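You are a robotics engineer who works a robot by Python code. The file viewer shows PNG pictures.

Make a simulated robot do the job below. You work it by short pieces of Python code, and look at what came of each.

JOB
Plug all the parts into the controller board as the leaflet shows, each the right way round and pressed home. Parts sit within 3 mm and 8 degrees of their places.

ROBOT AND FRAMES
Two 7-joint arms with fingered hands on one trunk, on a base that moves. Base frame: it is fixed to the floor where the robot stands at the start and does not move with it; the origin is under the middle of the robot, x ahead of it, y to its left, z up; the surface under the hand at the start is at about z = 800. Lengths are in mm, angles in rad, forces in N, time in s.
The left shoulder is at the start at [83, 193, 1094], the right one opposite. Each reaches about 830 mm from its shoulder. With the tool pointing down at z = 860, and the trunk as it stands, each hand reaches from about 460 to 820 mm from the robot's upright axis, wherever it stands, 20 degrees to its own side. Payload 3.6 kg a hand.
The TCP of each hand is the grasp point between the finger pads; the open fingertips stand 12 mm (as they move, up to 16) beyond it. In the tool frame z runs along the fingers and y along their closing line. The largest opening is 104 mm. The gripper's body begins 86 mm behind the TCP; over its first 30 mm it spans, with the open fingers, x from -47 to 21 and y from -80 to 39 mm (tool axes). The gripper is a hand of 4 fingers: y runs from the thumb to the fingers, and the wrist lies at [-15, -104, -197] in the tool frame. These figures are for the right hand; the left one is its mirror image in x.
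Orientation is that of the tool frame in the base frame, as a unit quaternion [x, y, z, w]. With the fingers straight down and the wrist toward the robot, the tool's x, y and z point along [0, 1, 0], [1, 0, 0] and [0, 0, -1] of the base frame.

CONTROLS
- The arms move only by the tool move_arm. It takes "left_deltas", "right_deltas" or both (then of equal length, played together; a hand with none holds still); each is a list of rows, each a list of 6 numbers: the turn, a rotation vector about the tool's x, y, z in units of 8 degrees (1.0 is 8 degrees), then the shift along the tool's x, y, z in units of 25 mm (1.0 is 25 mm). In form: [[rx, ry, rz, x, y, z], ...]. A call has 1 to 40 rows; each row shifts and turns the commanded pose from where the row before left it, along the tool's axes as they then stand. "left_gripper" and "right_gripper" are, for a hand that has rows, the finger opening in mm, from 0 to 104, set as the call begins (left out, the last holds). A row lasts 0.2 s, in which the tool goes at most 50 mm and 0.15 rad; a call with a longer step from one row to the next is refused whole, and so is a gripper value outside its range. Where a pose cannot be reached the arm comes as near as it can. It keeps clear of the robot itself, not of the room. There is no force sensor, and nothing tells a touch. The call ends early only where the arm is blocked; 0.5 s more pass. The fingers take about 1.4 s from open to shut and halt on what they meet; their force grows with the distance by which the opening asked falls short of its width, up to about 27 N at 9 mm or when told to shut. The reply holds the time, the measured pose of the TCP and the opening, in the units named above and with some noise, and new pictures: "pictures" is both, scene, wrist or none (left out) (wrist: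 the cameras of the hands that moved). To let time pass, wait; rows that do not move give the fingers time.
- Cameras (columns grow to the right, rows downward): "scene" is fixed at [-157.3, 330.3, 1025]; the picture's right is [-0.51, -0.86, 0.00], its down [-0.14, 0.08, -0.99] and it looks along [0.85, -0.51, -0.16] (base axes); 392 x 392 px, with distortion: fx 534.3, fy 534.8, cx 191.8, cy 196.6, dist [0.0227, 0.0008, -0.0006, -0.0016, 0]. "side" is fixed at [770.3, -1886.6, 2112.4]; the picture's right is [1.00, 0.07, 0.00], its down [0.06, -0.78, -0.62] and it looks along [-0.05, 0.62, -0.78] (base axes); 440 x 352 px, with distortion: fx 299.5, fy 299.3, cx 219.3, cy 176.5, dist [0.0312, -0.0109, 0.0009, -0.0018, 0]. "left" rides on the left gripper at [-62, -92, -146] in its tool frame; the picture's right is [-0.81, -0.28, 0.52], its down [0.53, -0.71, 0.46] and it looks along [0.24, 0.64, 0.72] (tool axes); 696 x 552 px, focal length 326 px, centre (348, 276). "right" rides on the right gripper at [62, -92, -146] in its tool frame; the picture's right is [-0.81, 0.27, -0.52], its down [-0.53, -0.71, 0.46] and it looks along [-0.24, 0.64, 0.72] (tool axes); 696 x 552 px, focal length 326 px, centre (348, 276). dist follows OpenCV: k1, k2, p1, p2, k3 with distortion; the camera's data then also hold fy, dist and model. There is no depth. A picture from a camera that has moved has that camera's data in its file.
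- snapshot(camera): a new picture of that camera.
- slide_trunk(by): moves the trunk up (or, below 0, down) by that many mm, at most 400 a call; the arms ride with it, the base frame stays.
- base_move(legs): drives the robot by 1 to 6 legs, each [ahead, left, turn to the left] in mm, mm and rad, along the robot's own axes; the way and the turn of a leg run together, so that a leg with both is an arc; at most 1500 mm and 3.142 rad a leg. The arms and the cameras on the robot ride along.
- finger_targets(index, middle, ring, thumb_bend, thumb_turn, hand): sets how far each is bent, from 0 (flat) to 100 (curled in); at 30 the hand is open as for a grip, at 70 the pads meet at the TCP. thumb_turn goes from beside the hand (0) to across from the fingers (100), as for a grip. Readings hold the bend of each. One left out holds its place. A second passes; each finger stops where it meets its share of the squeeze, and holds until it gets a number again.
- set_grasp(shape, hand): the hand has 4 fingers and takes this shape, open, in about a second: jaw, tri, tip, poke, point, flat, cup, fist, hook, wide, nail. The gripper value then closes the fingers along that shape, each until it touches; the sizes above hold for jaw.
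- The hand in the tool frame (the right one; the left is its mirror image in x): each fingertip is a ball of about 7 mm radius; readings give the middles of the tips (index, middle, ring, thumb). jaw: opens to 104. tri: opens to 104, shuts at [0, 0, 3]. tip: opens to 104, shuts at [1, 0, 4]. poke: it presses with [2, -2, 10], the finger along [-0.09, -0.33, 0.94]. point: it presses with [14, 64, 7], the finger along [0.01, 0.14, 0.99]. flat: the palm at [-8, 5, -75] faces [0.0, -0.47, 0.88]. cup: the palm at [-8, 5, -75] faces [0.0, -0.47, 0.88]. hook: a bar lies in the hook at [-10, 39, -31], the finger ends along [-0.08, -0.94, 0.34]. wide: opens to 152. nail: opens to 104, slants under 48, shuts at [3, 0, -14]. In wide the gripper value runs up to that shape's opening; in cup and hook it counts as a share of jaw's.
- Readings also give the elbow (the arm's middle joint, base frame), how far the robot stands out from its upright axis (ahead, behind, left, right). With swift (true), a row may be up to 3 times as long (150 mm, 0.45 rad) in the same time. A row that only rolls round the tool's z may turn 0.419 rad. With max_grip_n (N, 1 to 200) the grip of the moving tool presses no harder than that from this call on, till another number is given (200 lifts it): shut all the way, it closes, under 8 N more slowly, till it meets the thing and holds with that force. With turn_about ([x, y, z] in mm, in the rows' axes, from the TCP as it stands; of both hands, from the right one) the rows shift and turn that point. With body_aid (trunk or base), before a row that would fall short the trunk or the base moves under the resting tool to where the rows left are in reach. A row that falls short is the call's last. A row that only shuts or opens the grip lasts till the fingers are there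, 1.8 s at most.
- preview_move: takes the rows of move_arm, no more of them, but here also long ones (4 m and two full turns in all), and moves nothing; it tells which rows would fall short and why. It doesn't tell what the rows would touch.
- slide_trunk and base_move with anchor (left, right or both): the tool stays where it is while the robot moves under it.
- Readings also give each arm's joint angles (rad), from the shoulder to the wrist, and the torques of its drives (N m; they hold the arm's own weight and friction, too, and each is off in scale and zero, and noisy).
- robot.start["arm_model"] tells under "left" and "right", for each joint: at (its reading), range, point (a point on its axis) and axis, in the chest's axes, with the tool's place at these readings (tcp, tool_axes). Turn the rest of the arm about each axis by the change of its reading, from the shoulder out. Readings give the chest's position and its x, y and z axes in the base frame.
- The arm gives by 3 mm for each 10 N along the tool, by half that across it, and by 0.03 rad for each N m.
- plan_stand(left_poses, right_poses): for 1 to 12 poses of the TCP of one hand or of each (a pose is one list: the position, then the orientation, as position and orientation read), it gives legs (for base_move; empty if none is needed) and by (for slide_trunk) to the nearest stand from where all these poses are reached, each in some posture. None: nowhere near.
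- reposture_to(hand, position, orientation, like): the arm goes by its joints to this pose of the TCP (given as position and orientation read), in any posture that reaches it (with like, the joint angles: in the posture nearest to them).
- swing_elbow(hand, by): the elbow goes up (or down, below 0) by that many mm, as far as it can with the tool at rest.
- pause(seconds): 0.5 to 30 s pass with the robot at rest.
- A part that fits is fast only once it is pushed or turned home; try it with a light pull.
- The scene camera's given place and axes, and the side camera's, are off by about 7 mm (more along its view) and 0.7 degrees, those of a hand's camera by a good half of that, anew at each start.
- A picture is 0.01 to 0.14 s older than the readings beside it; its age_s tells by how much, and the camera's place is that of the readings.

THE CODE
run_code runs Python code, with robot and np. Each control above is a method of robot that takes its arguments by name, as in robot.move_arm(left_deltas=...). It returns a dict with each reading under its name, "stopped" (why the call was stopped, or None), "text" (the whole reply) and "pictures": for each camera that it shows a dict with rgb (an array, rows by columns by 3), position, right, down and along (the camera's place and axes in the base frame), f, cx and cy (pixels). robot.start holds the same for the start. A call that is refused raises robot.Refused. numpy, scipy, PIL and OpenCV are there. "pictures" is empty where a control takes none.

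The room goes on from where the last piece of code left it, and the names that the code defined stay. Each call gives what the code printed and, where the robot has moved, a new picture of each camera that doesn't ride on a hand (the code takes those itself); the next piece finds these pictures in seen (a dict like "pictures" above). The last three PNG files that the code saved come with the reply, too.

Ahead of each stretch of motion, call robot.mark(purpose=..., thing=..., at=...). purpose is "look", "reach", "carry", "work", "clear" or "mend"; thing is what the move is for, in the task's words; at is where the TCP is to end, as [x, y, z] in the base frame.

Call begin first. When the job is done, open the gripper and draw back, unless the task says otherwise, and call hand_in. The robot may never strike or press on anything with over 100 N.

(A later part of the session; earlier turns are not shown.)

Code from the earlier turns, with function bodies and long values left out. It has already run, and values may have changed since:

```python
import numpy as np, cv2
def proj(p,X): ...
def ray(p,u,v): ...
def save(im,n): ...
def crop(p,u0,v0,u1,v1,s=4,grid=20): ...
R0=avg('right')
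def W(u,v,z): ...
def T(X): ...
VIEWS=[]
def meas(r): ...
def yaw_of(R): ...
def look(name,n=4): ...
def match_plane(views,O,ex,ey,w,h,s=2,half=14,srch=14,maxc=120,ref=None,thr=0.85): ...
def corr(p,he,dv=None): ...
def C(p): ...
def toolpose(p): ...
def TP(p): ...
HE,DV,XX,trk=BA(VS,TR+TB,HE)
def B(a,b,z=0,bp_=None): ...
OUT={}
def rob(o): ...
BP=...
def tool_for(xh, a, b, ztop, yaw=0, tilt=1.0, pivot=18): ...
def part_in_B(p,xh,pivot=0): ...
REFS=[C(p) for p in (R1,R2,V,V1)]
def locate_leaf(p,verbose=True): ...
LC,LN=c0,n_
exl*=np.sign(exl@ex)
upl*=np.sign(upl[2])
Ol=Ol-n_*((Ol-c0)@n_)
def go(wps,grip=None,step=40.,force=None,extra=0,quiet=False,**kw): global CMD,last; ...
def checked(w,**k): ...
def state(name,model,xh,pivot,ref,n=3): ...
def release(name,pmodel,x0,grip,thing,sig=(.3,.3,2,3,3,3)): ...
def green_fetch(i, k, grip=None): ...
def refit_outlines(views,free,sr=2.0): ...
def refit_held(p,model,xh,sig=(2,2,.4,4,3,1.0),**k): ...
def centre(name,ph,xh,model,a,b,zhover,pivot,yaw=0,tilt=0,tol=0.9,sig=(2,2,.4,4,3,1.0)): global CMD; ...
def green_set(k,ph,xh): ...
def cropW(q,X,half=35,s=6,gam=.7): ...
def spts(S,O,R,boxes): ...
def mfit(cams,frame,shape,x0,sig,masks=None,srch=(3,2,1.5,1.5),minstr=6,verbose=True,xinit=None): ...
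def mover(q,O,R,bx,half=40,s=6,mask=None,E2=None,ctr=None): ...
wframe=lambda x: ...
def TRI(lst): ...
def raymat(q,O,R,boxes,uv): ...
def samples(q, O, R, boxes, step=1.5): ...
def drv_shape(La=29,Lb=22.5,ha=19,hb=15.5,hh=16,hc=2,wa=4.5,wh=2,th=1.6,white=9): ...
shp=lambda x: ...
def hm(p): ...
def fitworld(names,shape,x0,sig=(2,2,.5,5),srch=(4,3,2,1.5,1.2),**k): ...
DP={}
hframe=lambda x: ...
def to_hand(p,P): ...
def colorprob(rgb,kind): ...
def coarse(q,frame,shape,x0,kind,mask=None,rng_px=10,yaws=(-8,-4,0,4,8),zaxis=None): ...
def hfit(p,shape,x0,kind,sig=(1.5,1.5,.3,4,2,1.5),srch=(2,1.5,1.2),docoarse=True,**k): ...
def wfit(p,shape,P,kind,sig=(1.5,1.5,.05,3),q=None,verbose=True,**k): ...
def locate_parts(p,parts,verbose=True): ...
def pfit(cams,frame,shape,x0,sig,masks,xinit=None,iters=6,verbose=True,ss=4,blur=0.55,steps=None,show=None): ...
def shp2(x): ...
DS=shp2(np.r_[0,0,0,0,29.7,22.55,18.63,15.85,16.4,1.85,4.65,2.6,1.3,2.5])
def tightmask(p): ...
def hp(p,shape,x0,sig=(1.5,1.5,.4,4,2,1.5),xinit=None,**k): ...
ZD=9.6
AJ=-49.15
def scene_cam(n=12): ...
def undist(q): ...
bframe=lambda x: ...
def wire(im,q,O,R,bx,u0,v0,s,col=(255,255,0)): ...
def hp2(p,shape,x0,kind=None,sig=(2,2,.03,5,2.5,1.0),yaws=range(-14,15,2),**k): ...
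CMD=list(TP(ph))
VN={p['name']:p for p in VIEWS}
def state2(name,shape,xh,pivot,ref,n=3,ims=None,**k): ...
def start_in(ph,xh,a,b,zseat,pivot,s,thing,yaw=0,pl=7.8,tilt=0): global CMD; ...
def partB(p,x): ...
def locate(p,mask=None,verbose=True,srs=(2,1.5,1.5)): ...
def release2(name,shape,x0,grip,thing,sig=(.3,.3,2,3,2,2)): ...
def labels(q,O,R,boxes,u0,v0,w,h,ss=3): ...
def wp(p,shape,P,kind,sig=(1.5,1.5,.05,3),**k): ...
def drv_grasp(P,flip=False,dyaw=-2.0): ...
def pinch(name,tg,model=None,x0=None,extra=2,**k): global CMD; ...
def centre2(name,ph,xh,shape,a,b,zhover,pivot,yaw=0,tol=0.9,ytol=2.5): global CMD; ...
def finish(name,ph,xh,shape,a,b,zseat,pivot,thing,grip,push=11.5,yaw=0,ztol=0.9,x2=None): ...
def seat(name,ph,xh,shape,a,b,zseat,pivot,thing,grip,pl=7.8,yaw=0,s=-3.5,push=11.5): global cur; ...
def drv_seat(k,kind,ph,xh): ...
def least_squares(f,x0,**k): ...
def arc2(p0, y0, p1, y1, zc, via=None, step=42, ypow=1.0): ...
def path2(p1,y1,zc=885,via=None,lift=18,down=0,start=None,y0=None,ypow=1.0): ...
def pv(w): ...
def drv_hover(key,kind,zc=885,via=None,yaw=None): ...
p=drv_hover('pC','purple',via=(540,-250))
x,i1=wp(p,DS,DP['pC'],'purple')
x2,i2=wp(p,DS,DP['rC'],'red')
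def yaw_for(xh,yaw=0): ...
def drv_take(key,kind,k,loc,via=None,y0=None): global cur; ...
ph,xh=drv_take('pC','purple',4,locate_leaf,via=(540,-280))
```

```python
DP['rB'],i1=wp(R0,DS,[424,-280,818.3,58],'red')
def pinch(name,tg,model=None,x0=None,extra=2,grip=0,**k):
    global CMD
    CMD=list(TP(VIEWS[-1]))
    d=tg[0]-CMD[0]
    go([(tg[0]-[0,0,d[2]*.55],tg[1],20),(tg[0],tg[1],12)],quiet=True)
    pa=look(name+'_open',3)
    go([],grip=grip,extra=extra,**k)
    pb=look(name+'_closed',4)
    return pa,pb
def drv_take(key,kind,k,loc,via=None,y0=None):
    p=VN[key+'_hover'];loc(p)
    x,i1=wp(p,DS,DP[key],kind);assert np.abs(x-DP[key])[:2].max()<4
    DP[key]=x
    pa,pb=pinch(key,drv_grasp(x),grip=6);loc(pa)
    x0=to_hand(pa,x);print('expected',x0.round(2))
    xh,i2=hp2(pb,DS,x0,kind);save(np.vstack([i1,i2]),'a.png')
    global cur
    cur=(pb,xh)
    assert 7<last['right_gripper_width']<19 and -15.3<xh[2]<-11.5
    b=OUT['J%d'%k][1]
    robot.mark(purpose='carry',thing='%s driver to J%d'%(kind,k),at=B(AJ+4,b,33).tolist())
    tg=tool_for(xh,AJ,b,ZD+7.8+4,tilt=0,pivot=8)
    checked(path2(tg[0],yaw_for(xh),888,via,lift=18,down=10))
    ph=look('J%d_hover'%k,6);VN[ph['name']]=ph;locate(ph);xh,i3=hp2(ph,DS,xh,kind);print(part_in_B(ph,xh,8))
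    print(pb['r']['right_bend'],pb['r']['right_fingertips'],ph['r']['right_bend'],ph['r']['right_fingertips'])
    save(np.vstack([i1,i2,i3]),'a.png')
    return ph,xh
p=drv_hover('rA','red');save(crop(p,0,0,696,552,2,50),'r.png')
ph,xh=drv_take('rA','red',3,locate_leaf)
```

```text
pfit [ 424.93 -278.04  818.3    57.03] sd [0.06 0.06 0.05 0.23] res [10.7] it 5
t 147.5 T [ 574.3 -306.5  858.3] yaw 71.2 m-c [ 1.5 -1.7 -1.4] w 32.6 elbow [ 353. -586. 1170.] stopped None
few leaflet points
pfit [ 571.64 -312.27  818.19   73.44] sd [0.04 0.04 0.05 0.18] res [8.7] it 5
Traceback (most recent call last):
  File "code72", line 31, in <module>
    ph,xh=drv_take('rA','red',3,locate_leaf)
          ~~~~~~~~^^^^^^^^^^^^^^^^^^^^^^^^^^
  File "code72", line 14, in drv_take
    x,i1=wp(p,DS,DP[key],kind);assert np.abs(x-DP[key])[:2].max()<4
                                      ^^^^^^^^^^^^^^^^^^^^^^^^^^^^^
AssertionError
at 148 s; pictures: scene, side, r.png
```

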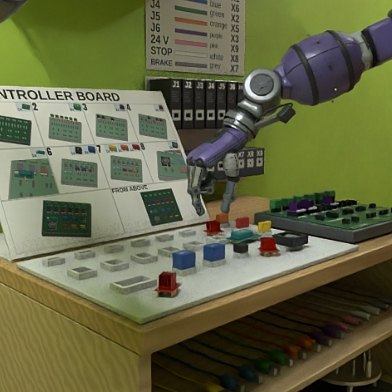

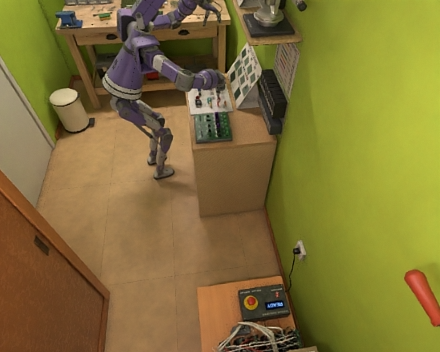

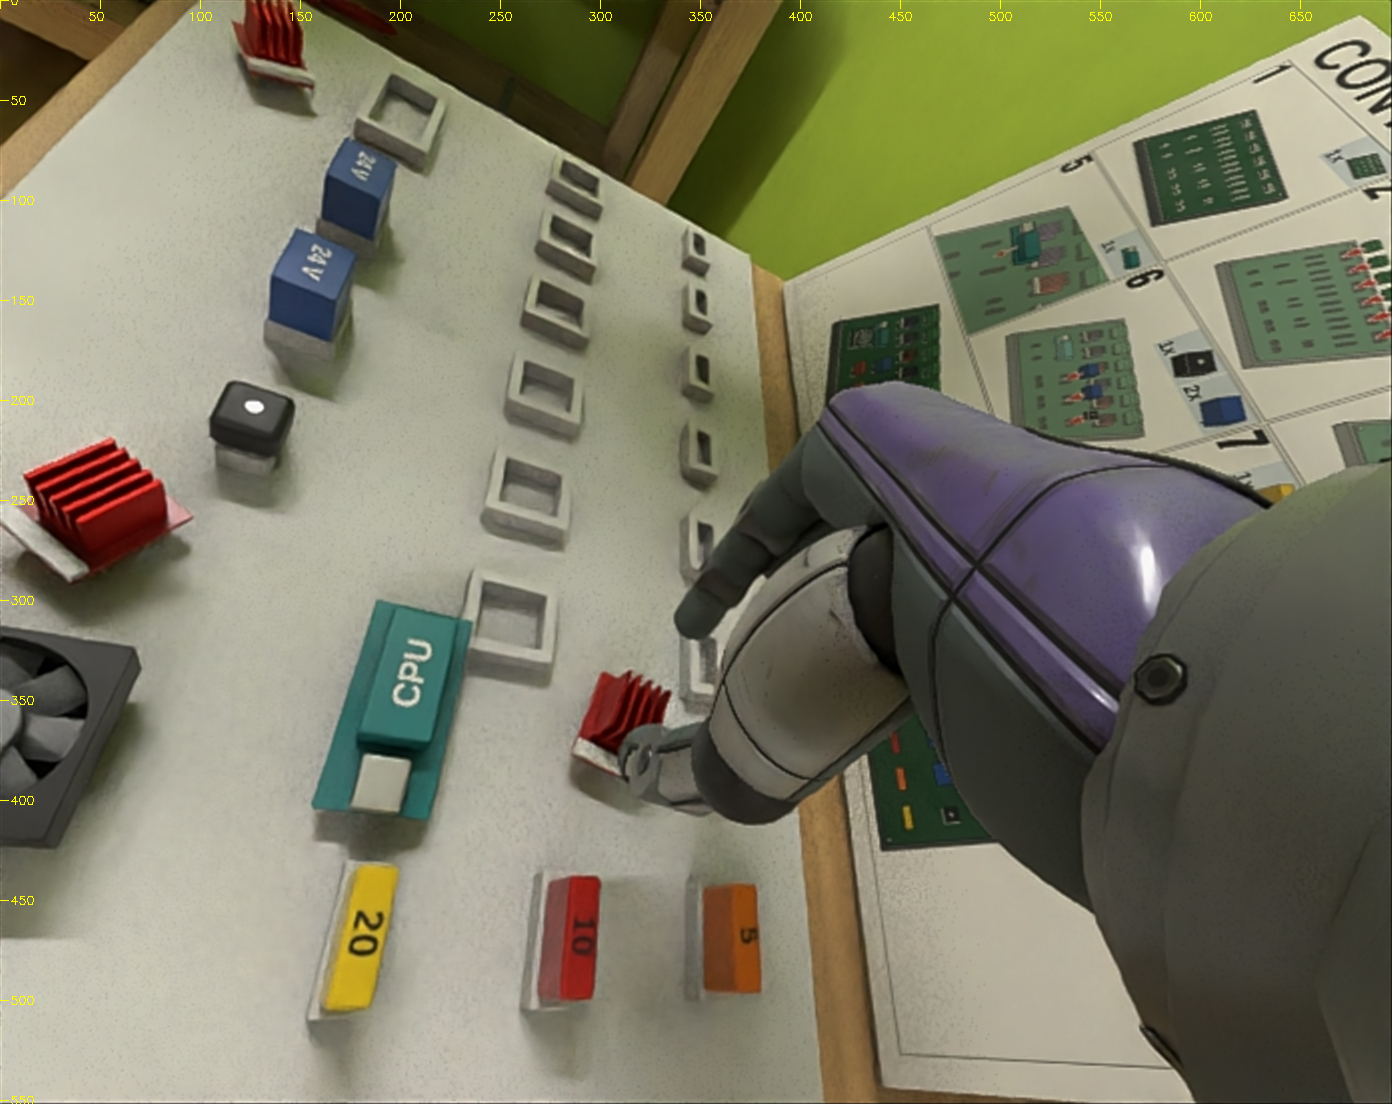

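```python
def locate_leaf(p,verbose=True):
    refs={r_['name']:r_ for r_ in REFS};dv=np.zeros(6);sg=np.array([2,2,2,.1,.1,.1])
    for sr in (26,7):
        q=corr(p,HE,dv)
        tr=match_plane([q]+REFS,Ol,exl,-upl,430,315,ref=[0],maxc=80,srch=sr)
        X=[];uv=[]
        for t in tr:
            P_=[]
            for k,v in t.items():
                if k in refs:
                    d=ray(refs[k],*v);P_.append(refs[k]['position']+d*((LC-refs[k]['position'])@LN)/(d@LN))
            X.append(np.median(P_,0));uv.append(t[p['name']])
        if len(X)<8: raise RuntimeError('few leaflet points')
        X=np.array(X);uv=np.array(uv)
        for sc in (2,.5,.15):
            s=least_squares(lambda d:np.r_[rob((proj(corr(p,HE,d),X)-uv).ravel()/sc)*.7,d/sg],dv,x_scale=sg);dv=s.x
    DV[p['name']]=dv
    tp,Rt=TP(p)
    if verbose:print('leaf',p['name'],'dv',dv.round(2),'n',len(X),'med %.2f'%(np.median(np.abs(s.fun[:-6]))/.7*.15),'TCP',T(tp).round(2),'-cmd',T(tp-p['cmd'][0]).round(2))
    return tp,Rt
locate_leaf(p)
DP['rB'],i1=wp(p,DS,DP['rB'],'red');DP['rC'],i2=wp(p,DS,DP['rC'],'red');save(np.vstack([i1,i2]),'b.png')
ph,xh=drv_take('rA','red',3,locate_leaf)
```

```text
leaf rA_hover dv [-1.53  3.05 -0.32  0.27 -0.11  0.  ] n 54 med 0.05 TCP [ 573.26 -302.62  858.26] -cmd [ 0.49  2.21 -1.44]
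pfit [ 425.82 -277.89  818.28   57.61] sd [0.02 0.03 0.05 0.08] res [12.2] it 4
pfit [396.61 -51.14 818.29 119.12] sd [0.04 0.08 0.04 0.19] res [9.] it 5
leaf rA_hover dv [-1.53  3.05 -0.32  0.27 -0.11  0.  ] n 54 med 0.05 TCP [ 573.26 -302.62  858.26] -cmd [ 0.49  2.21 -1.44]
pfit [ 571.42 -308.13  818.18   73.41] sd [0.04 0.04 0.05 0.18] res [8.8] it 4
t 150.0 T [ 574.8 -308.6  831.4] yaw 71.2 m-c [ 1.8 -3.8 -0.3] w 14.0 elbow [ 362. -580. 1163.] stopped None
leaf rA_open dv [-3.73  3.14 -0.97  0.3  -0.14  0.04] n 57 med 0.05 TCP [ 573.61 -304.67  831.21] -cmd [ 0.62  0.14 -0.47]
expected [ -3.94   0.94 -13.04   2.17   0.     0.  ]
pfit [ -4.15  -0.01 -13.04   4.68  -0.57  -1.02] sd [0.06 0.05 0.03 0.24 0.23 0.3 ] res [7.2] it 3
t 153.7 T [ 533.4 -568.3  862.1] yaw -5.9 m-c [ 1.1 -4.6  1.9] w 14.0 elbow [ 165. -640. 1158.] stopped None
loc J3_hover dv [-1.01 -0.35 -0.89 -0.1   0.11  0.09] n 395 / 391 med 0.07 TCP_B [-44.91 -77.81  35.66] rot [-0.02 -0.32  4.56]
pfit [ -4.25   0.68 -13.04   2.87  -0.32  -0.64] sd [0.08 0.06 0.03 0.22 0.25 0.39] res [5.6] it 5
(array([-48.99669017, -76.95856866,  14.61071335]), array([-0.68613983, -0.62628718, -1.68341683]))
[66.0, 98.0, 100.0, 63.0, 100.0] [[1.2, 13.6, 3.0], [-8.4, -2.9, -54.6], [-24.5, -6.8, -62.5], [-0.7, -15.3, 1.6]] [66.0, 100.0, 100.0, 63.0, 100.0] [[1.2, 13.6, 3.0], [-8.7, -3.0, -58.8], [-26.5, -3.5, -66.4], [0.0, -14.5, 1.5]]
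at 154 s; pictures: scene, side, b.png, a.png
```

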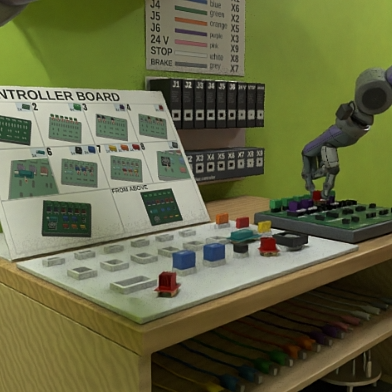

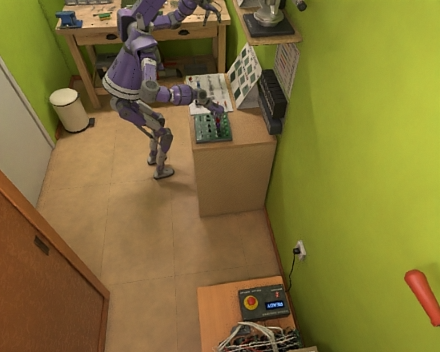

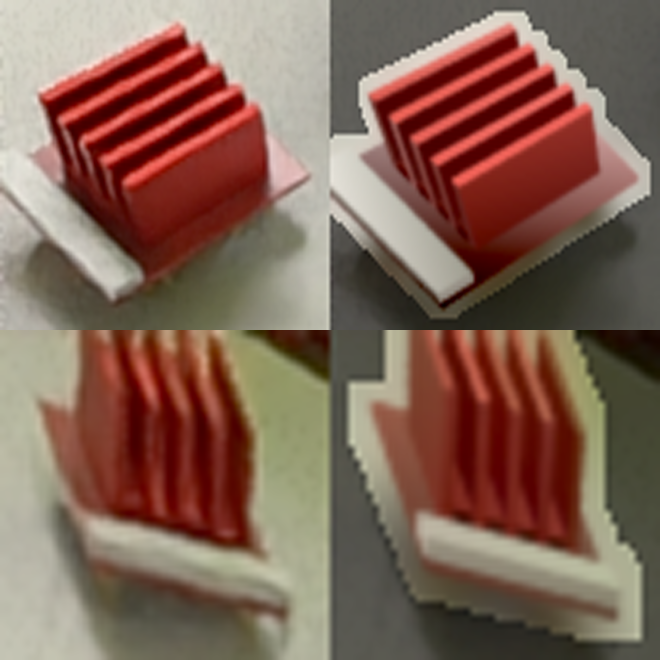

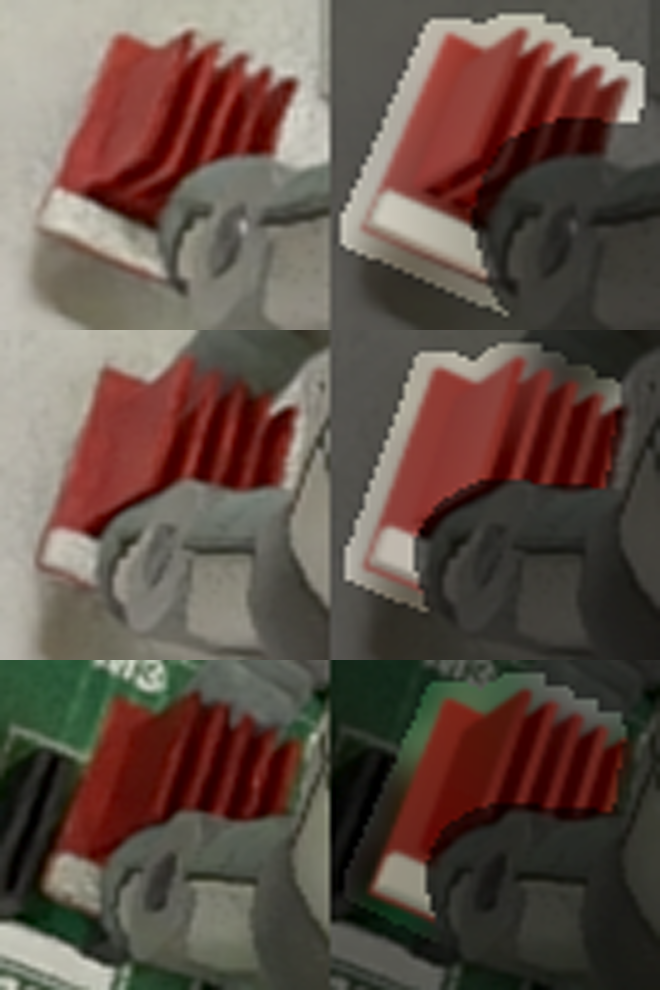

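```python
drv_seat(3,'red',ph,xh)
def resync(views,off=(-1.0,-0.2,-0.4)):
    # take the robot's own readings again as the reference for a long move
    CMD[0]=CMD[0]+np.mean([(toolpose(p)[0]+meas(p['r'])[0])/2-p['cmd'][0] for p in views],0)+np.array(off)
def drv_take(key,kind,k,loc,via=None,y0=None):
    p=VN[key+'_hover'];loc(p)
    x,i1=wp(p,DS,DP[key],kind);assert np.abs(x-DP[key])[:2].max()<4
    DP[key]=x
    pa,pb=pinch(key,drv_grasp(x),grip=6);loc(pa)
    x0=to_hand(pa,x);print('expected',x0.round(2))
    xh,i2=hp2(pb,DS,x0,kind);save(np.vstack([i1,i2]),'a.png')
    global cur
    cur=(pb,xh)
    assert 7<last['right_gripper_width']<19 and -15.3<xh[2]<-11.5
    b=OUT['J%d'%k][1];resync([pa,pb])
    robot.mark(purpose='carry',thing='%s driver to J%d'%(kind,k),at=B(AJ+4,b,33).tolist())
    tg=tool_for(xh,AJ,b,ZD+7.8+4,tilt=0,pivot=8)
    checked(path2(tg[0],yaw_for(xh),888,via,lift=18,down=10))
    ph=look('J%d_hover'%k,6);VN[ph['name']]=ph;locate(ph);xh,i3=hp2(ph,DS,xh,kind);print(part_in_B(ph,xh,8))
    save(np.vstack([i1,i2,i3]),'a.png')
    return ph,xh
p=drv_hover('rB','red');save(crop(p,0,0,696,552,2,50),'r.png')
locate_leaf(p)
```

```text
centred [array([-49.31, -72.55,  12.12]), array([-0.09, -0.43, -1.49])]
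centred [array([-49.27, -74.2 ,  10.57]), array([-0.41, -1.1 , -0.21])]
J3_a TCP [-45.12 -75.27  24.2 ] cmd [-45.26 -75.55  19.15] tip [-48.88 -74.2    3.15] rot [-1.1 -2.3  0.3] inhand [ -4.2   1.1 -13.    1.6  -1.2  -2.1] F [-3.9 -1.2 11.3]
J3_home TCP [-44.23 -74.58  21.88] cmd [-45.26 -75.55  11.15] tip [-47.95 -75.3    0.87] rot [-6.5 -3.4 -0.8] inhand [ -4.3   0.1 -13.    0.6  -6.6  -3.2] F [-4.2 -2.2 22.6]
J3_pull TCP [-44.35 -75.36  23.01] cmd [-44.74 -75.07  24.68] tip [-48.76 -74.19   1.98] rot [-0.7 -2.   0.9] inhand [ -4.7   1.1 -13.1   2.4  -0.9  -2.2] F [ 1.  -0.4 -7.3]
pfit [-48.81 -74.25   9.43   0.34  -0.34   0.28] sd [0.09 0.07 0.15 0.18 0.23 0.33] res [5.5] it 5
t 162.7 T [ 428.3 -275.3  860.2] yaw 55.6 m-c [ 0.1 -0.2  0.4] w 33.6 elbow [ 286. -620. 1166.] stopped None
leaf rB_hover dv [-0.57  2.69 -0.64  0.19 -0.03 -0.04] n 56 med 0.04 TCP [ 427.45 -272.61  860.75] -cmd [-0.79  2.52  0.98]
at 163 s; pictures: scene, side, a.png, r.png
```

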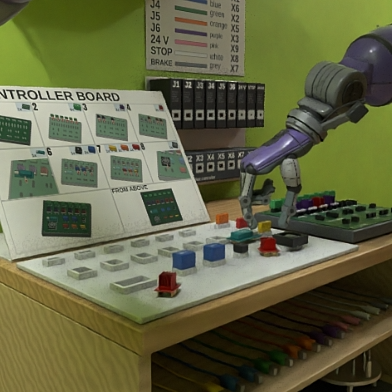

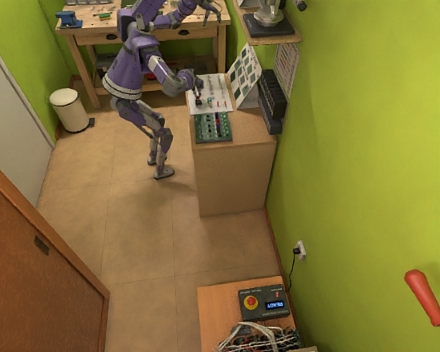

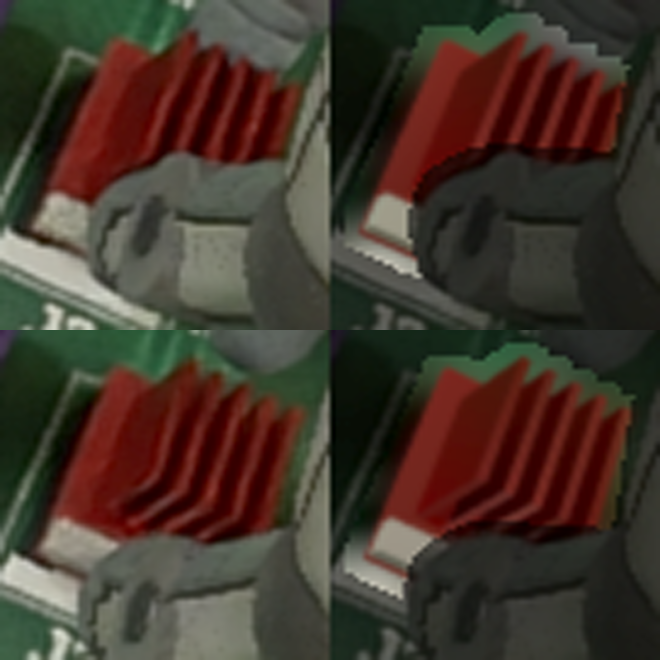

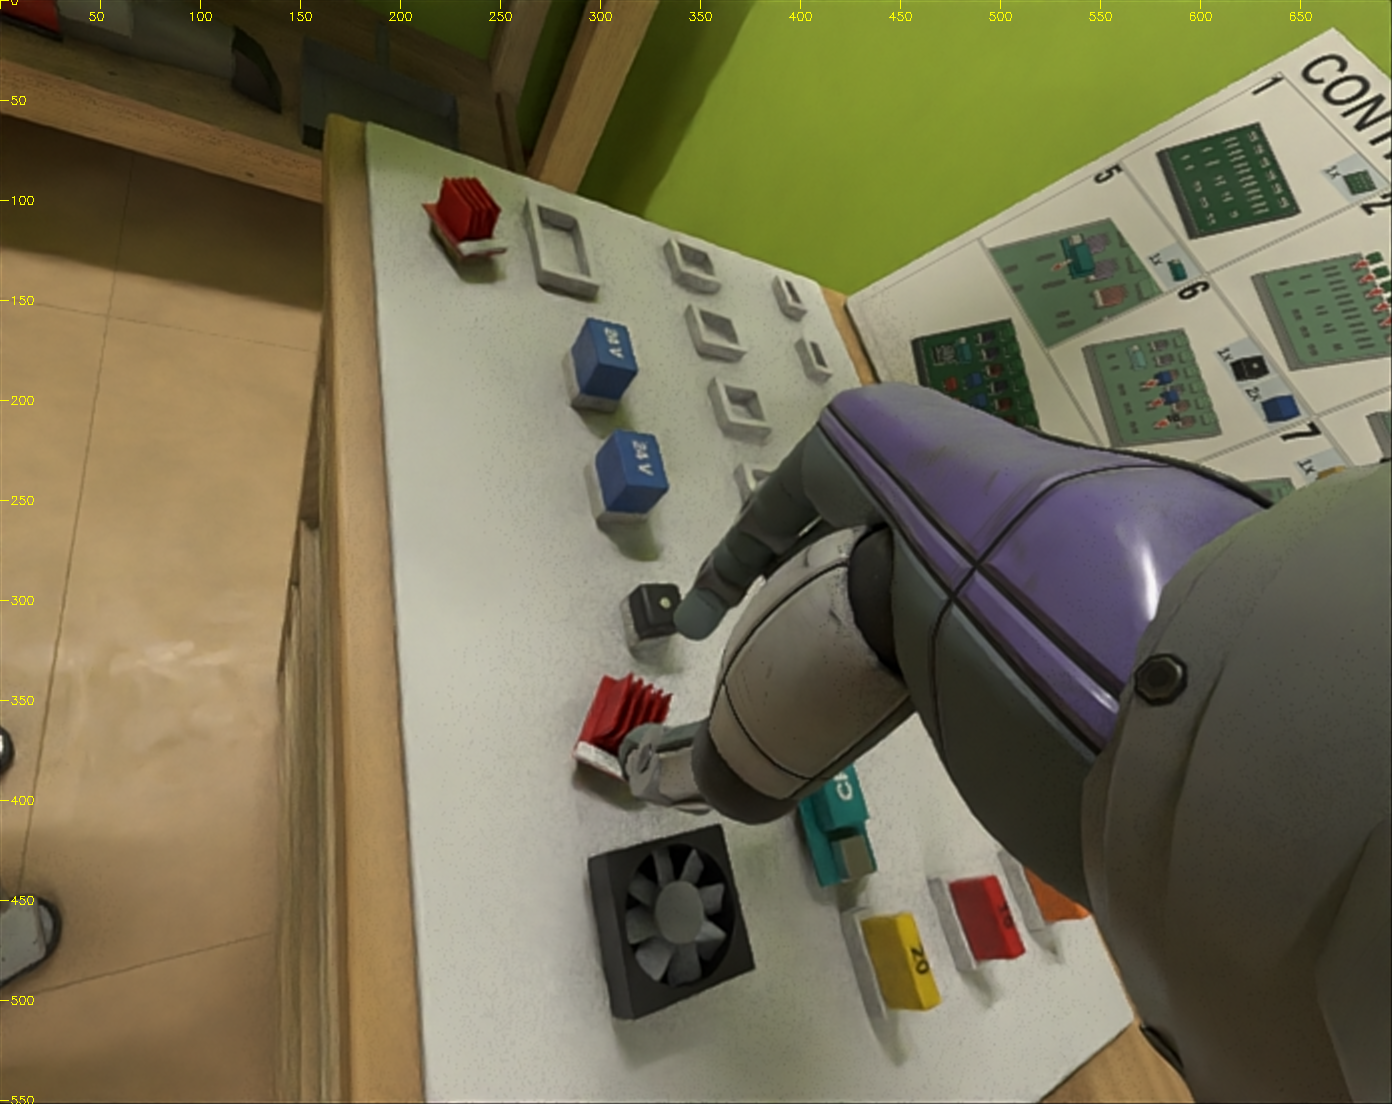

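```python
VN={p['name']:p for p in VIEWS}
def boxfit(names,x0,sig=(2,2,2,3,2,2,2),kind=None):
    vs=[VN[n] for n in names];sh=[]
    shape=lambda x:[((0,0,-x[6]/2),(x[4],x[5],x[6]),0)]
    x=mfit([C(p) for p in vs],wframe,lambda x:[((0,0,-x[6]/2),(x[4],x[5],x[6]),10)],x0,sig,masks=[hm(p) for p in vs],srch=(4,3,2,1.5),verbose=False)
    x=pfit([C(p) for p in vs],wframe,shape,x,sig,[hm(p) for p in vs],show=sh,steps=np.array([.2,.2,.2,.8,.3,.3,.3]))
    return x,sh
print(TRI([('rA_hover',127,203.5),('rB_hover',332.7,301.3),('R0',80/2,467/2)]))
print(TRI([('rA_hover',159,131),('rB_hover',323,229)]),TRI([('rA_hover',184,81),('rB_hover',306,171)]))
print(TRI([('rA_hover',183,466),('rB_hover',459,481),('J1_hover',79,315.5)]),TRI([('rA_hover',291.5,468.5),('J1_hover',138,237),('pB_hover',229,253)]),TRI([('rA_hover',374,467.5),('J1_hover',178,181.5),('pB_hover',183,191)]))
print('fan',TRI([('rB_hover',339,455.5),('pB_hover',312,477.5),('R0',132,284.5),('R1',18,482)]))
```

```text
(array([ 447.2, -238.2,  828.8]), [[-0.4, 0.2], [-0.4, 0.5], [-0.4, -0.7]])
(array([ 447.6, -181.8,  838.7]), [[0.1, -0.1], [-0.0, 0.1]]) (array([ 447.1, -120.3,  837.1]), [[-0.8, 1.3], [0.6, -1.2]])
(array([ 507.6, -367.9,  834. ]), [[-1.8, 1.3], [-0.3, -1.0], [0.8, -1.0]]) (array([ 557.7, -368. ,  835.2]), [[-0.6, 0.5], [0.3, -0.8], [-0.1, 0.4]]) (array([ 606.8, -367.2,  835.8]), [[-0.5, 0.8], [0.2, -1.1], [-0.2, 0.7]])
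fan (array([ 427.2, -332.7,  827.9]), [[-1.5, -0.4], [-1.7, 0.5], [1.0, -1.6], [-1.5, 2.7]])
at 163 s; pictures: none, as the robot has not moved
```

```python
BX={};SH=[]
for k,ns,x0 in (('buz',['rA_hover','rB_hover','R0'],[447.2,-238.2,828.8,0,17,17,11]),('K_r',['rA_hover','rB_hover'],[447.6,-181.8,838.5,0,18,25,21]),('K_l',['rA_hover','rB_hover'],[447.1,-121,838.5,0,18,25,21]),
   ('Fy',['rA_hover','J1_hover','pB_hover'],[507.6,-367.9,834.5,0,8,27,17]),('Fr',['rA_hover','J1_hover','pB_hover','M1_way'],[557.7,-368,835,0,8,27,17]),('Fo',['rA_hover','J1_hover','pB_hover','M1_way'],[606.8,-367.5,835,0,8,27,17]),
   ('fan',['rB_hover','pB_hover','R0'],[427.2,-332.7,829,0,40,40,12])):
    BX[k],sh=boxfit(ns,x0);SH+=sh[:2]
save(np.vstack([np.hstack([cv2.resize(s,(440,220)) for s in (SH+[SH[0]*0])[i:i+3]]) for i in range(0,15,3)]),'a.png')
```

```text
pfit [ 446.96 -237.93  828.73   -0.4    16.03   15.59   11.63] sd [0.03 0.05 0.08 0.29 0.07 0.08 0.15] res [ 8.5  8.2 10.8] it 5
pfit [ 446.74 -180.94  837.09    0.53   18.35   25.04   19.59] sd [0.03 0.06 0.06 0.14 0.06 0.09 0.08] res [5.6 5.3] it 2
pfit [ 446.4  -122.82  837.14   -0.06   18.46   25.14   19.68] sd [0.03 0.07 0.07 0.16 0.05 0.11 0.1 ] res [5.6 5.3] it 4
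pfit [ 508.08 -367.45  831.92    0.58    8.27   26.31   18.84] sd [0.04 0.04 0.14 0.16 0.05 0.08 0.23] res [11.5 10.7 14.9] it 5
pfit [ 557.52 -367.77  834.      0.63    8.5    26.07   17.  ] sd [0.03 0.03 0.07 0.12 0.04 0.05 0.11] res [11.4  9.  10.  11.1] it 5
pfit [ 607.36 -367.35  834.4     0.24    8.24   25.77   16.85] sd [0.04 0.02 0.06 0.13 0.05 0.04 0.09] res [5.5 7.6 7.6 7.3] it 4
pfit [ 427.19 -333.19  831.3     0.26   39.65   39.74   13.63] sd [0.03 0.03 0.1  0.08 0.11 0.06 0.23] res [13.6 21.1 20.6] it 4
at 163 s; pictures: a.png
```

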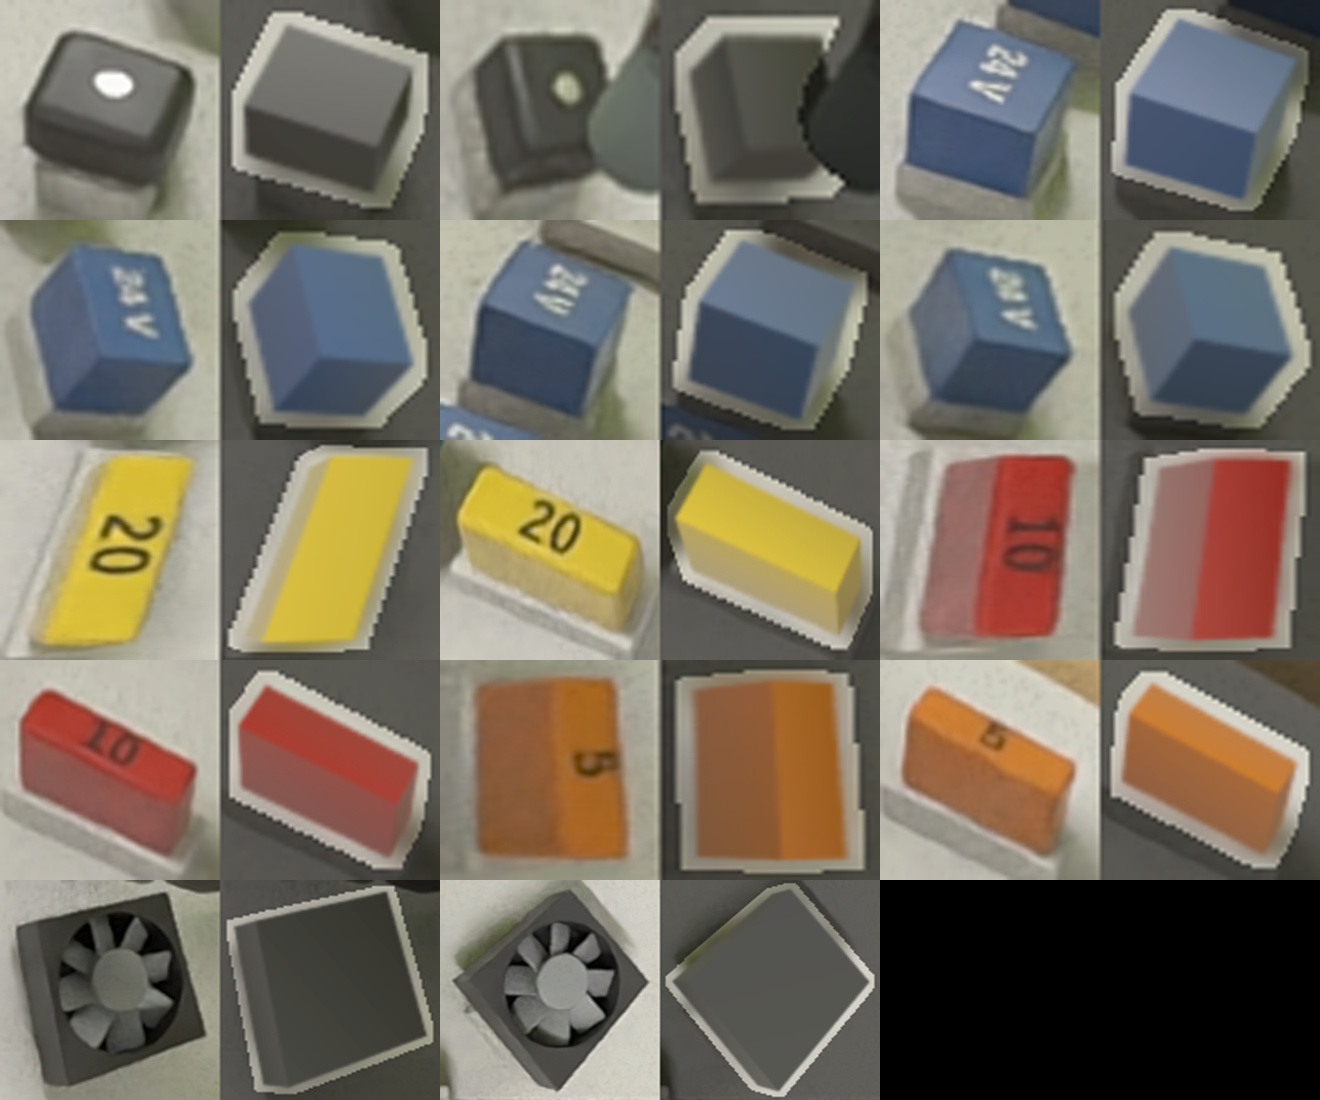

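```python
OPEN_ON_WAY=None
def pinch(name,tg,model=None,x0=None,extra=2,grip=0,**k):
    global CMD
    CMD=list(TP(VIEWS[-1]))
    d=tg[0]-CMD[0]
    go([(tg[0]-[0,0,d[2]*.55],tg[1],20),(tg[0],tg[1],12)],quiet=True,grip=OPEN_ON_WAY)
    pa=look(name+'_open',3)
    go([],grip=grip,extra=extra,**k)
    pb=look(name+'_closed',4)
    return pa,pb
OPEN_ON_WAY=27.5
ph,xh=drv_take('rB','red',5,locate_leaf)
OPEN_ON_WAY=None
```

```text
leaf rB_hover dv [-0.57  2.69 -0.64  0.19 -0.03 -0.04] n 56 med 0.04 TCP [ 427.45 -272.61  860.75] -cmd [-0.79  2.52  0.98]
pfit [ 425.43 -277.76  818.27   57.31] sd [0.05 0.03 0.05 0.2 ] res [9.8] it 5
t 165.1 T [ 429.9 -278.3  832.2] yaw 55.6 m-c [ 2.1 -3.3  0.4] w 12.1 elbow [ 300. -616. 1165.] stopped None
leaf rB_open dv [-0.26  2.7  -0.84  0.21 -0.02 -0.07] n 55 med 0.04 TCP [ 429.11 -275.35  832.89] -cmd [ 1.25 -0.35  1.13]
expected [ -4.09   1.73 -14.62   1.58   0.     0.  ]
pfit [ -4.05   1.2  -14.62   1.92  -0.19  -0.51] sd [0.06 0.05 0.03 0.2  0.22 0.3 ] res [8.2] it 3
t 168.4 T [ 531.5 -638.7  862. ] yaw -3.2 m-c [1.  0.1 0.2] w 12.2 elbow [ 161. -643. 1173.] stopped None
loc J5_hover dv [-0.52 -0.38 -0.32  0.03  0.1   0.11] n 412 / 412 med 0.08 TCP_B [ -44.36 -148.87   35.91] rot [-0.11 -0.27  1.77]
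pfit [ -4.27   1.64 -14.62   1.64   0.4    0.9 ] sd [0.08 0.06 0.03 0.23 0.26 0.43] res [5.7] it 5
(array([ -48.66439753, -147.14285489,   13.26971548]), array([ 0.15705738,  0.77937177, -0.13621004]))
at 168 s; pictures: scene, side, a.png
```

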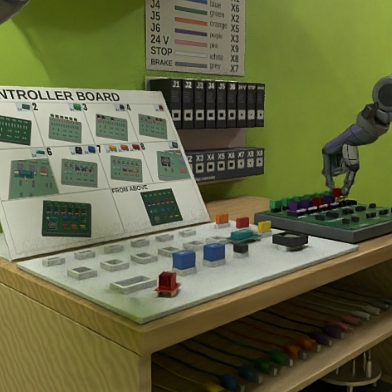

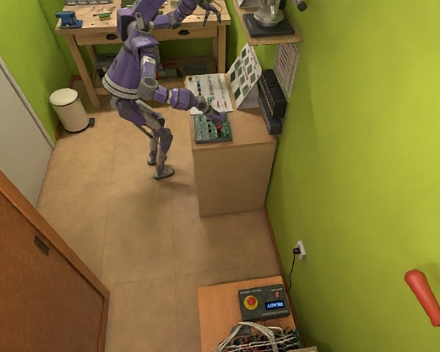

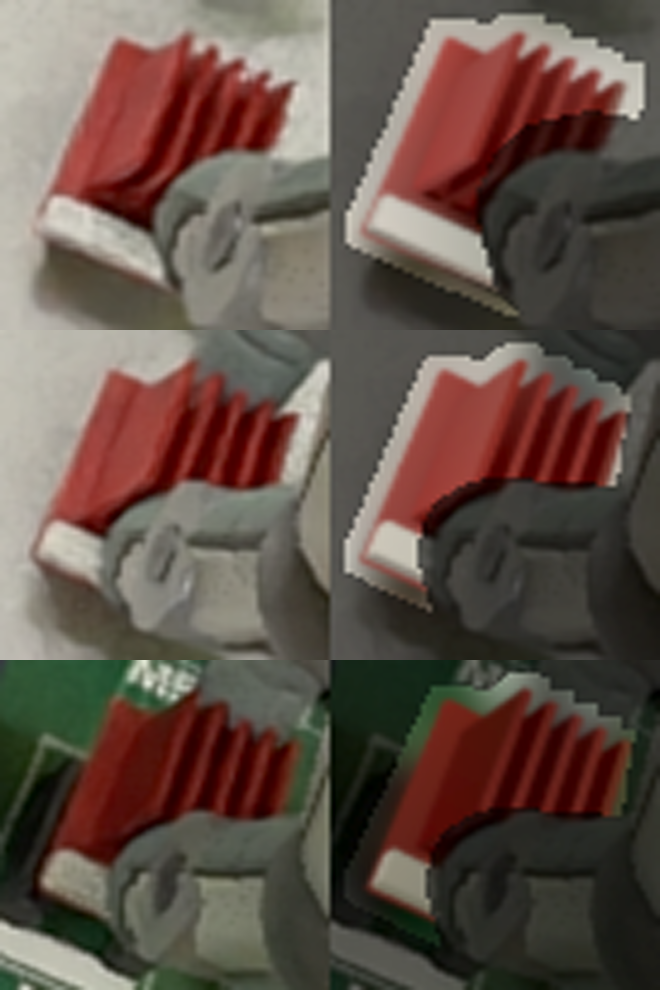

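```python
drv_seat(5,'red',ph,xh)
p=drv_hover('rC','red',via=(500,-350));save(crop(p,0,0,696,552,2,50),'r.png')
```

```text
centred [array([ -48.27, -148.75,   11.15]), array([0.15, 0.06, 0.01])]
centred [array([ -50.17, -147.8 ,   11.02]), array([ 0.85,  0.67, -0.12])]
J5_a TCP [ -44.24 -149.01   26.57] cmd [ -44.79 -149.95   20.72] tip [ -48.59 -148.32    3.96] rot [-2.1 -0.7  0.5] inhand [ -4.5   0.8 -14.6   2.3  -2.1  -0.8] F [-4.8 -0.  14.1]
J5_home TCP [ -44.13 -149.57   22.69] cmd [ -44.79 -149.95   12.72] tip [ -48.14 -148.65    0.07] rot [-0.1 -0.8  1.1] inhand [ -4.2   0.8 -14.6   3.1  -0.1  -0.7] F [-5.6 -1.3 20.6]
J5_pull TCP [ -44.27 -150.19   24.15] cmd [ -44.46 -149.76   25.49] tip [ -49.15 -147.44    1.6 ] rot [ 5.4 -0.4  1.7] inhand [ -4.9   1.8 -14.6   3.4   5.4  -0.5] F [-2.5 -0.5 -3.8]
pfit [ -48.97 -148.22    9.54    1.29   -0.06   -0.36] sd [0.09 0.07 0.15 0.19 0.23 0.37] res [5.6] it 5
t 179.2 T [396.2 -46.9 858.2] yaw 117.1 m-c [ 0.8  0.8 -1.6] w 30.4 elbow [ 472. -409. 1141.] stopped None
at 179 s; pictures: scene, side, a.png, r.png
```

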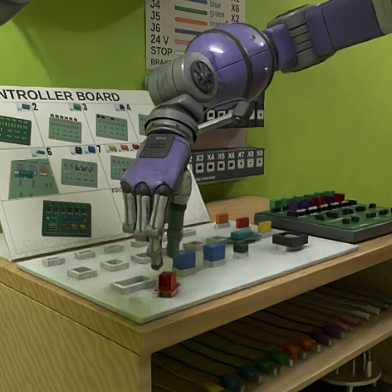

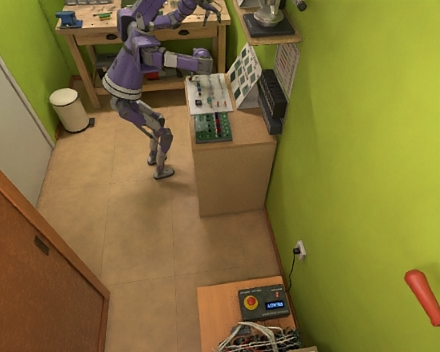

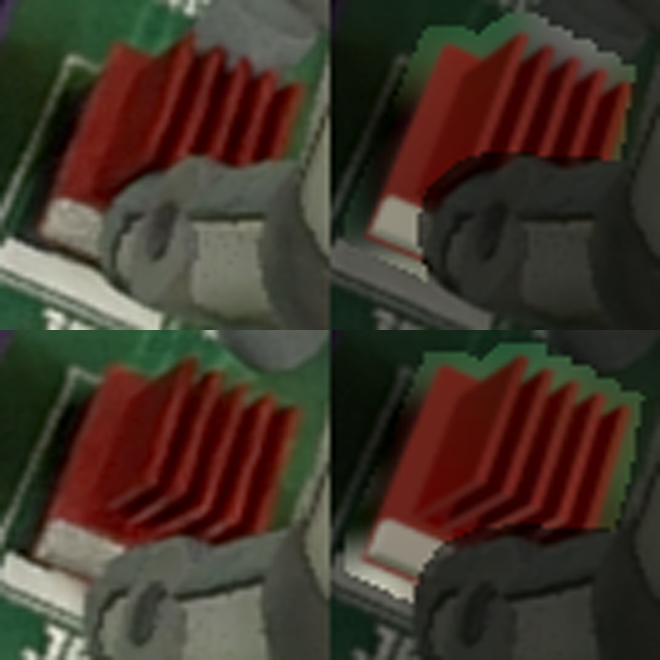

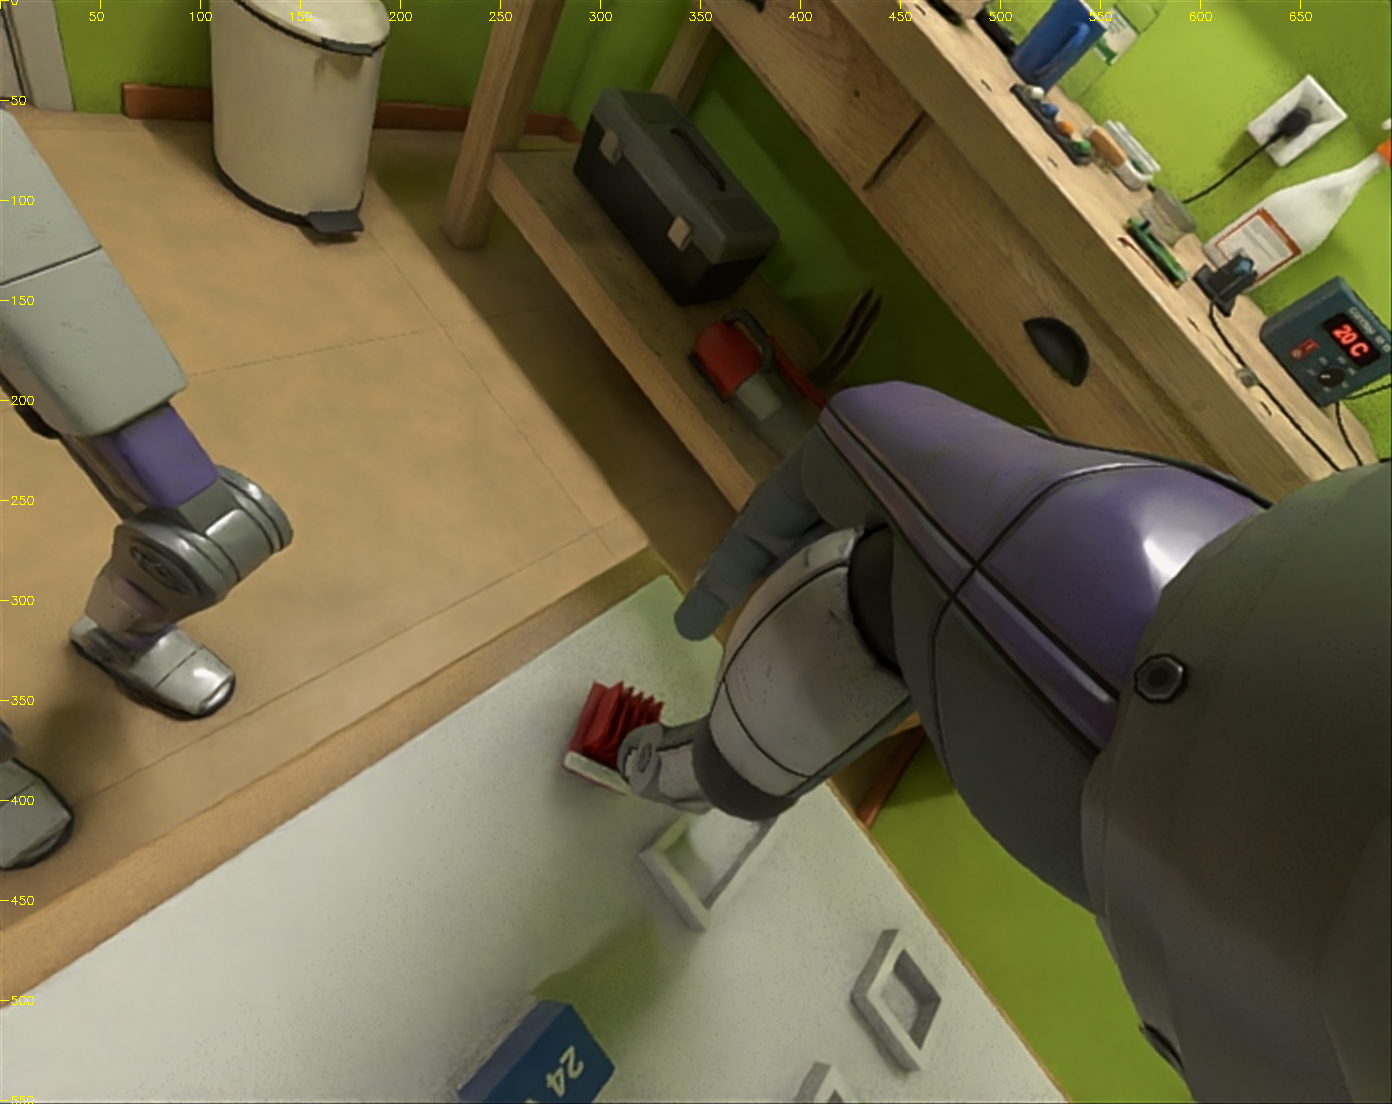

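```python
def loc_model(p):
    tp,Rt=toolpose(p);y=np.radians(yaw_of(Rt));R2=lambda a:np.array([[np.cos(a),-np.sin(a)],[np.sin(a),np.cos(a)]])
    e=(R2(y)-R2(np.radians(3)))@np.array([2.6,-1.3])
    DV[p['name']]=np.r_[W(e[0],e[1],0)+(meas(p['r'])[0]-tp)/2,0,0,0];tp,Rt=TP(p)
    print('model',p['name'],'TCP',T(tp).round(2),'-cmd',T(tp-p['cmd'][0]).round(2));return tp,Rt
def loc_follow(prevp):
    def f(p):
        loc_model(p);d=(TP(prevp)[0]-CMD[0]*0)
        # the height follows the commanded step as well as the readings
        z=(TP(p)[0][2]*2+p['cmd'][0][2])/3;DV[p['name']][2]+=z-TP(p)[0][2];return TP(p)
    return f
def loc_rc(p): return loc_model(p) if p['name'].endswith('hover') else loc_follow(VN['rC_hover'])(p)
GAIN=0.65
def soft(ph,t):
    # small sideways corrections overshoot: take only part of them
    tp=TP(ph)[0];o=t[0].copy();d=o[:2]-tp[:2];n=np.linalg.norm(d);o[:2]=tp[:2]+d*max(GAIN,(n-0.9)/max(n,1e-6));return o,t[1]
def centre2(name,ph,xh,shape,a,b,zhover,pivot,yaw=0,tol=1.15,ytol=2.5):
    global CMD
    for it in range(2):
        X,rv=part_in_B(ph,xh,pivot);e=np.hypot(X[0]-a,X[1]-b)
        if e<tol and abs((rv[2]-yaw+180)%360-180)<ytol:break
        CMD=list(TP(ph));t=soft(ph,tool_for(xh,a,b,zhover,yaw,0,pivot));go([(t[0],t[1],3)],quiet=True)
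        ph=look(name+'_c%d'%it,4);locate(ph,verbose=False);xh,_=hp2(ph,shape,xh,verbose=False);print('centred',[v.round(2) for v in part_in_B(ph,xh,pivot)])
    return ph,xh
def start_in(ph,xh,a,b,zseat,pivot,s,thing,yaw=0,pl=7.8,tilt=0):
    global CMD
    CMD=list(TP(ph))
    robot.mark(purpose='work',thing='press '+thing+' home',at=tool_for(xh,a,b,zseat,yaw,tilt,pivot)[0].tolist())
    zt=min(part_in_B(ph,xh,0)[0][2]-.3,zseat+pl+1.0)
    t0=soft(ph,tool_for(xh,a,b,zt,yaw,tilt,pivot));t=soft(ph,tool_for(xh,a,b,zseat+s,yaw,tilt,pivot))
    go([(t0[0],t0[1],3),(t[0],t[1],2.5)],quiet=True)
ph,xh=drv_take('rC','red',6,loc_rc,via=(500,-380))
```

```text
model rC_hover TCP [393.05 -43.3  858.65] -cmd [-2.28  4.4  -1.14]
pfit [396.83 -53.19 818.28 119.84] sd [0.03 0.04 0.05 0.16] res [7.7] it 3
t 181.3 T [397.9 -54.6 832. ] yaw 118.0 m-c [ 2.4 -4.9  0.2] w 12.7 elbow [ 472. -412. 1130.] stopped None
model rC_open TCP [395.73 -50.05 832.37] -cmd [ 0.22 -0.29  0.59]
expected [ -3.3    0.44 -13.9    1.92   0.     0.  ]
pfit [ -3.37  -0.74 -13.9    5.62  -1.04   0.96] sd [0.05 0.05 0.03 0.19 0.23 0.25] res [5.8] it 4
t 186.3 T [ 531.  -674.2  858.8] yaw -6.6 m-c [ 1.6 -0.2 -2.2] w 13.7 elbow [ 167. -641. 1177.] stopped None
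loc J6_hover dv [-0.36 -0.05 -0.88 -0.03 -0.11  0.07] n 410 / 406 med 0.07 TCP_B [ -44.7  -184.31   32.92] rot [0.1  0.35 5.23]
pfit [ -3.64  -0.46 -13.9    2.21  -1.3   -0.52] sd [0.08 0.08 0.03 0.25 0.3  0.46] res [6.] it 6
(array([ -48.33889066, -184.48629682,   11.03540357]), array([-0.97860014, -0.34244902, -3.02506444]))
at 186 s; pictures: scene, side, a.png
```

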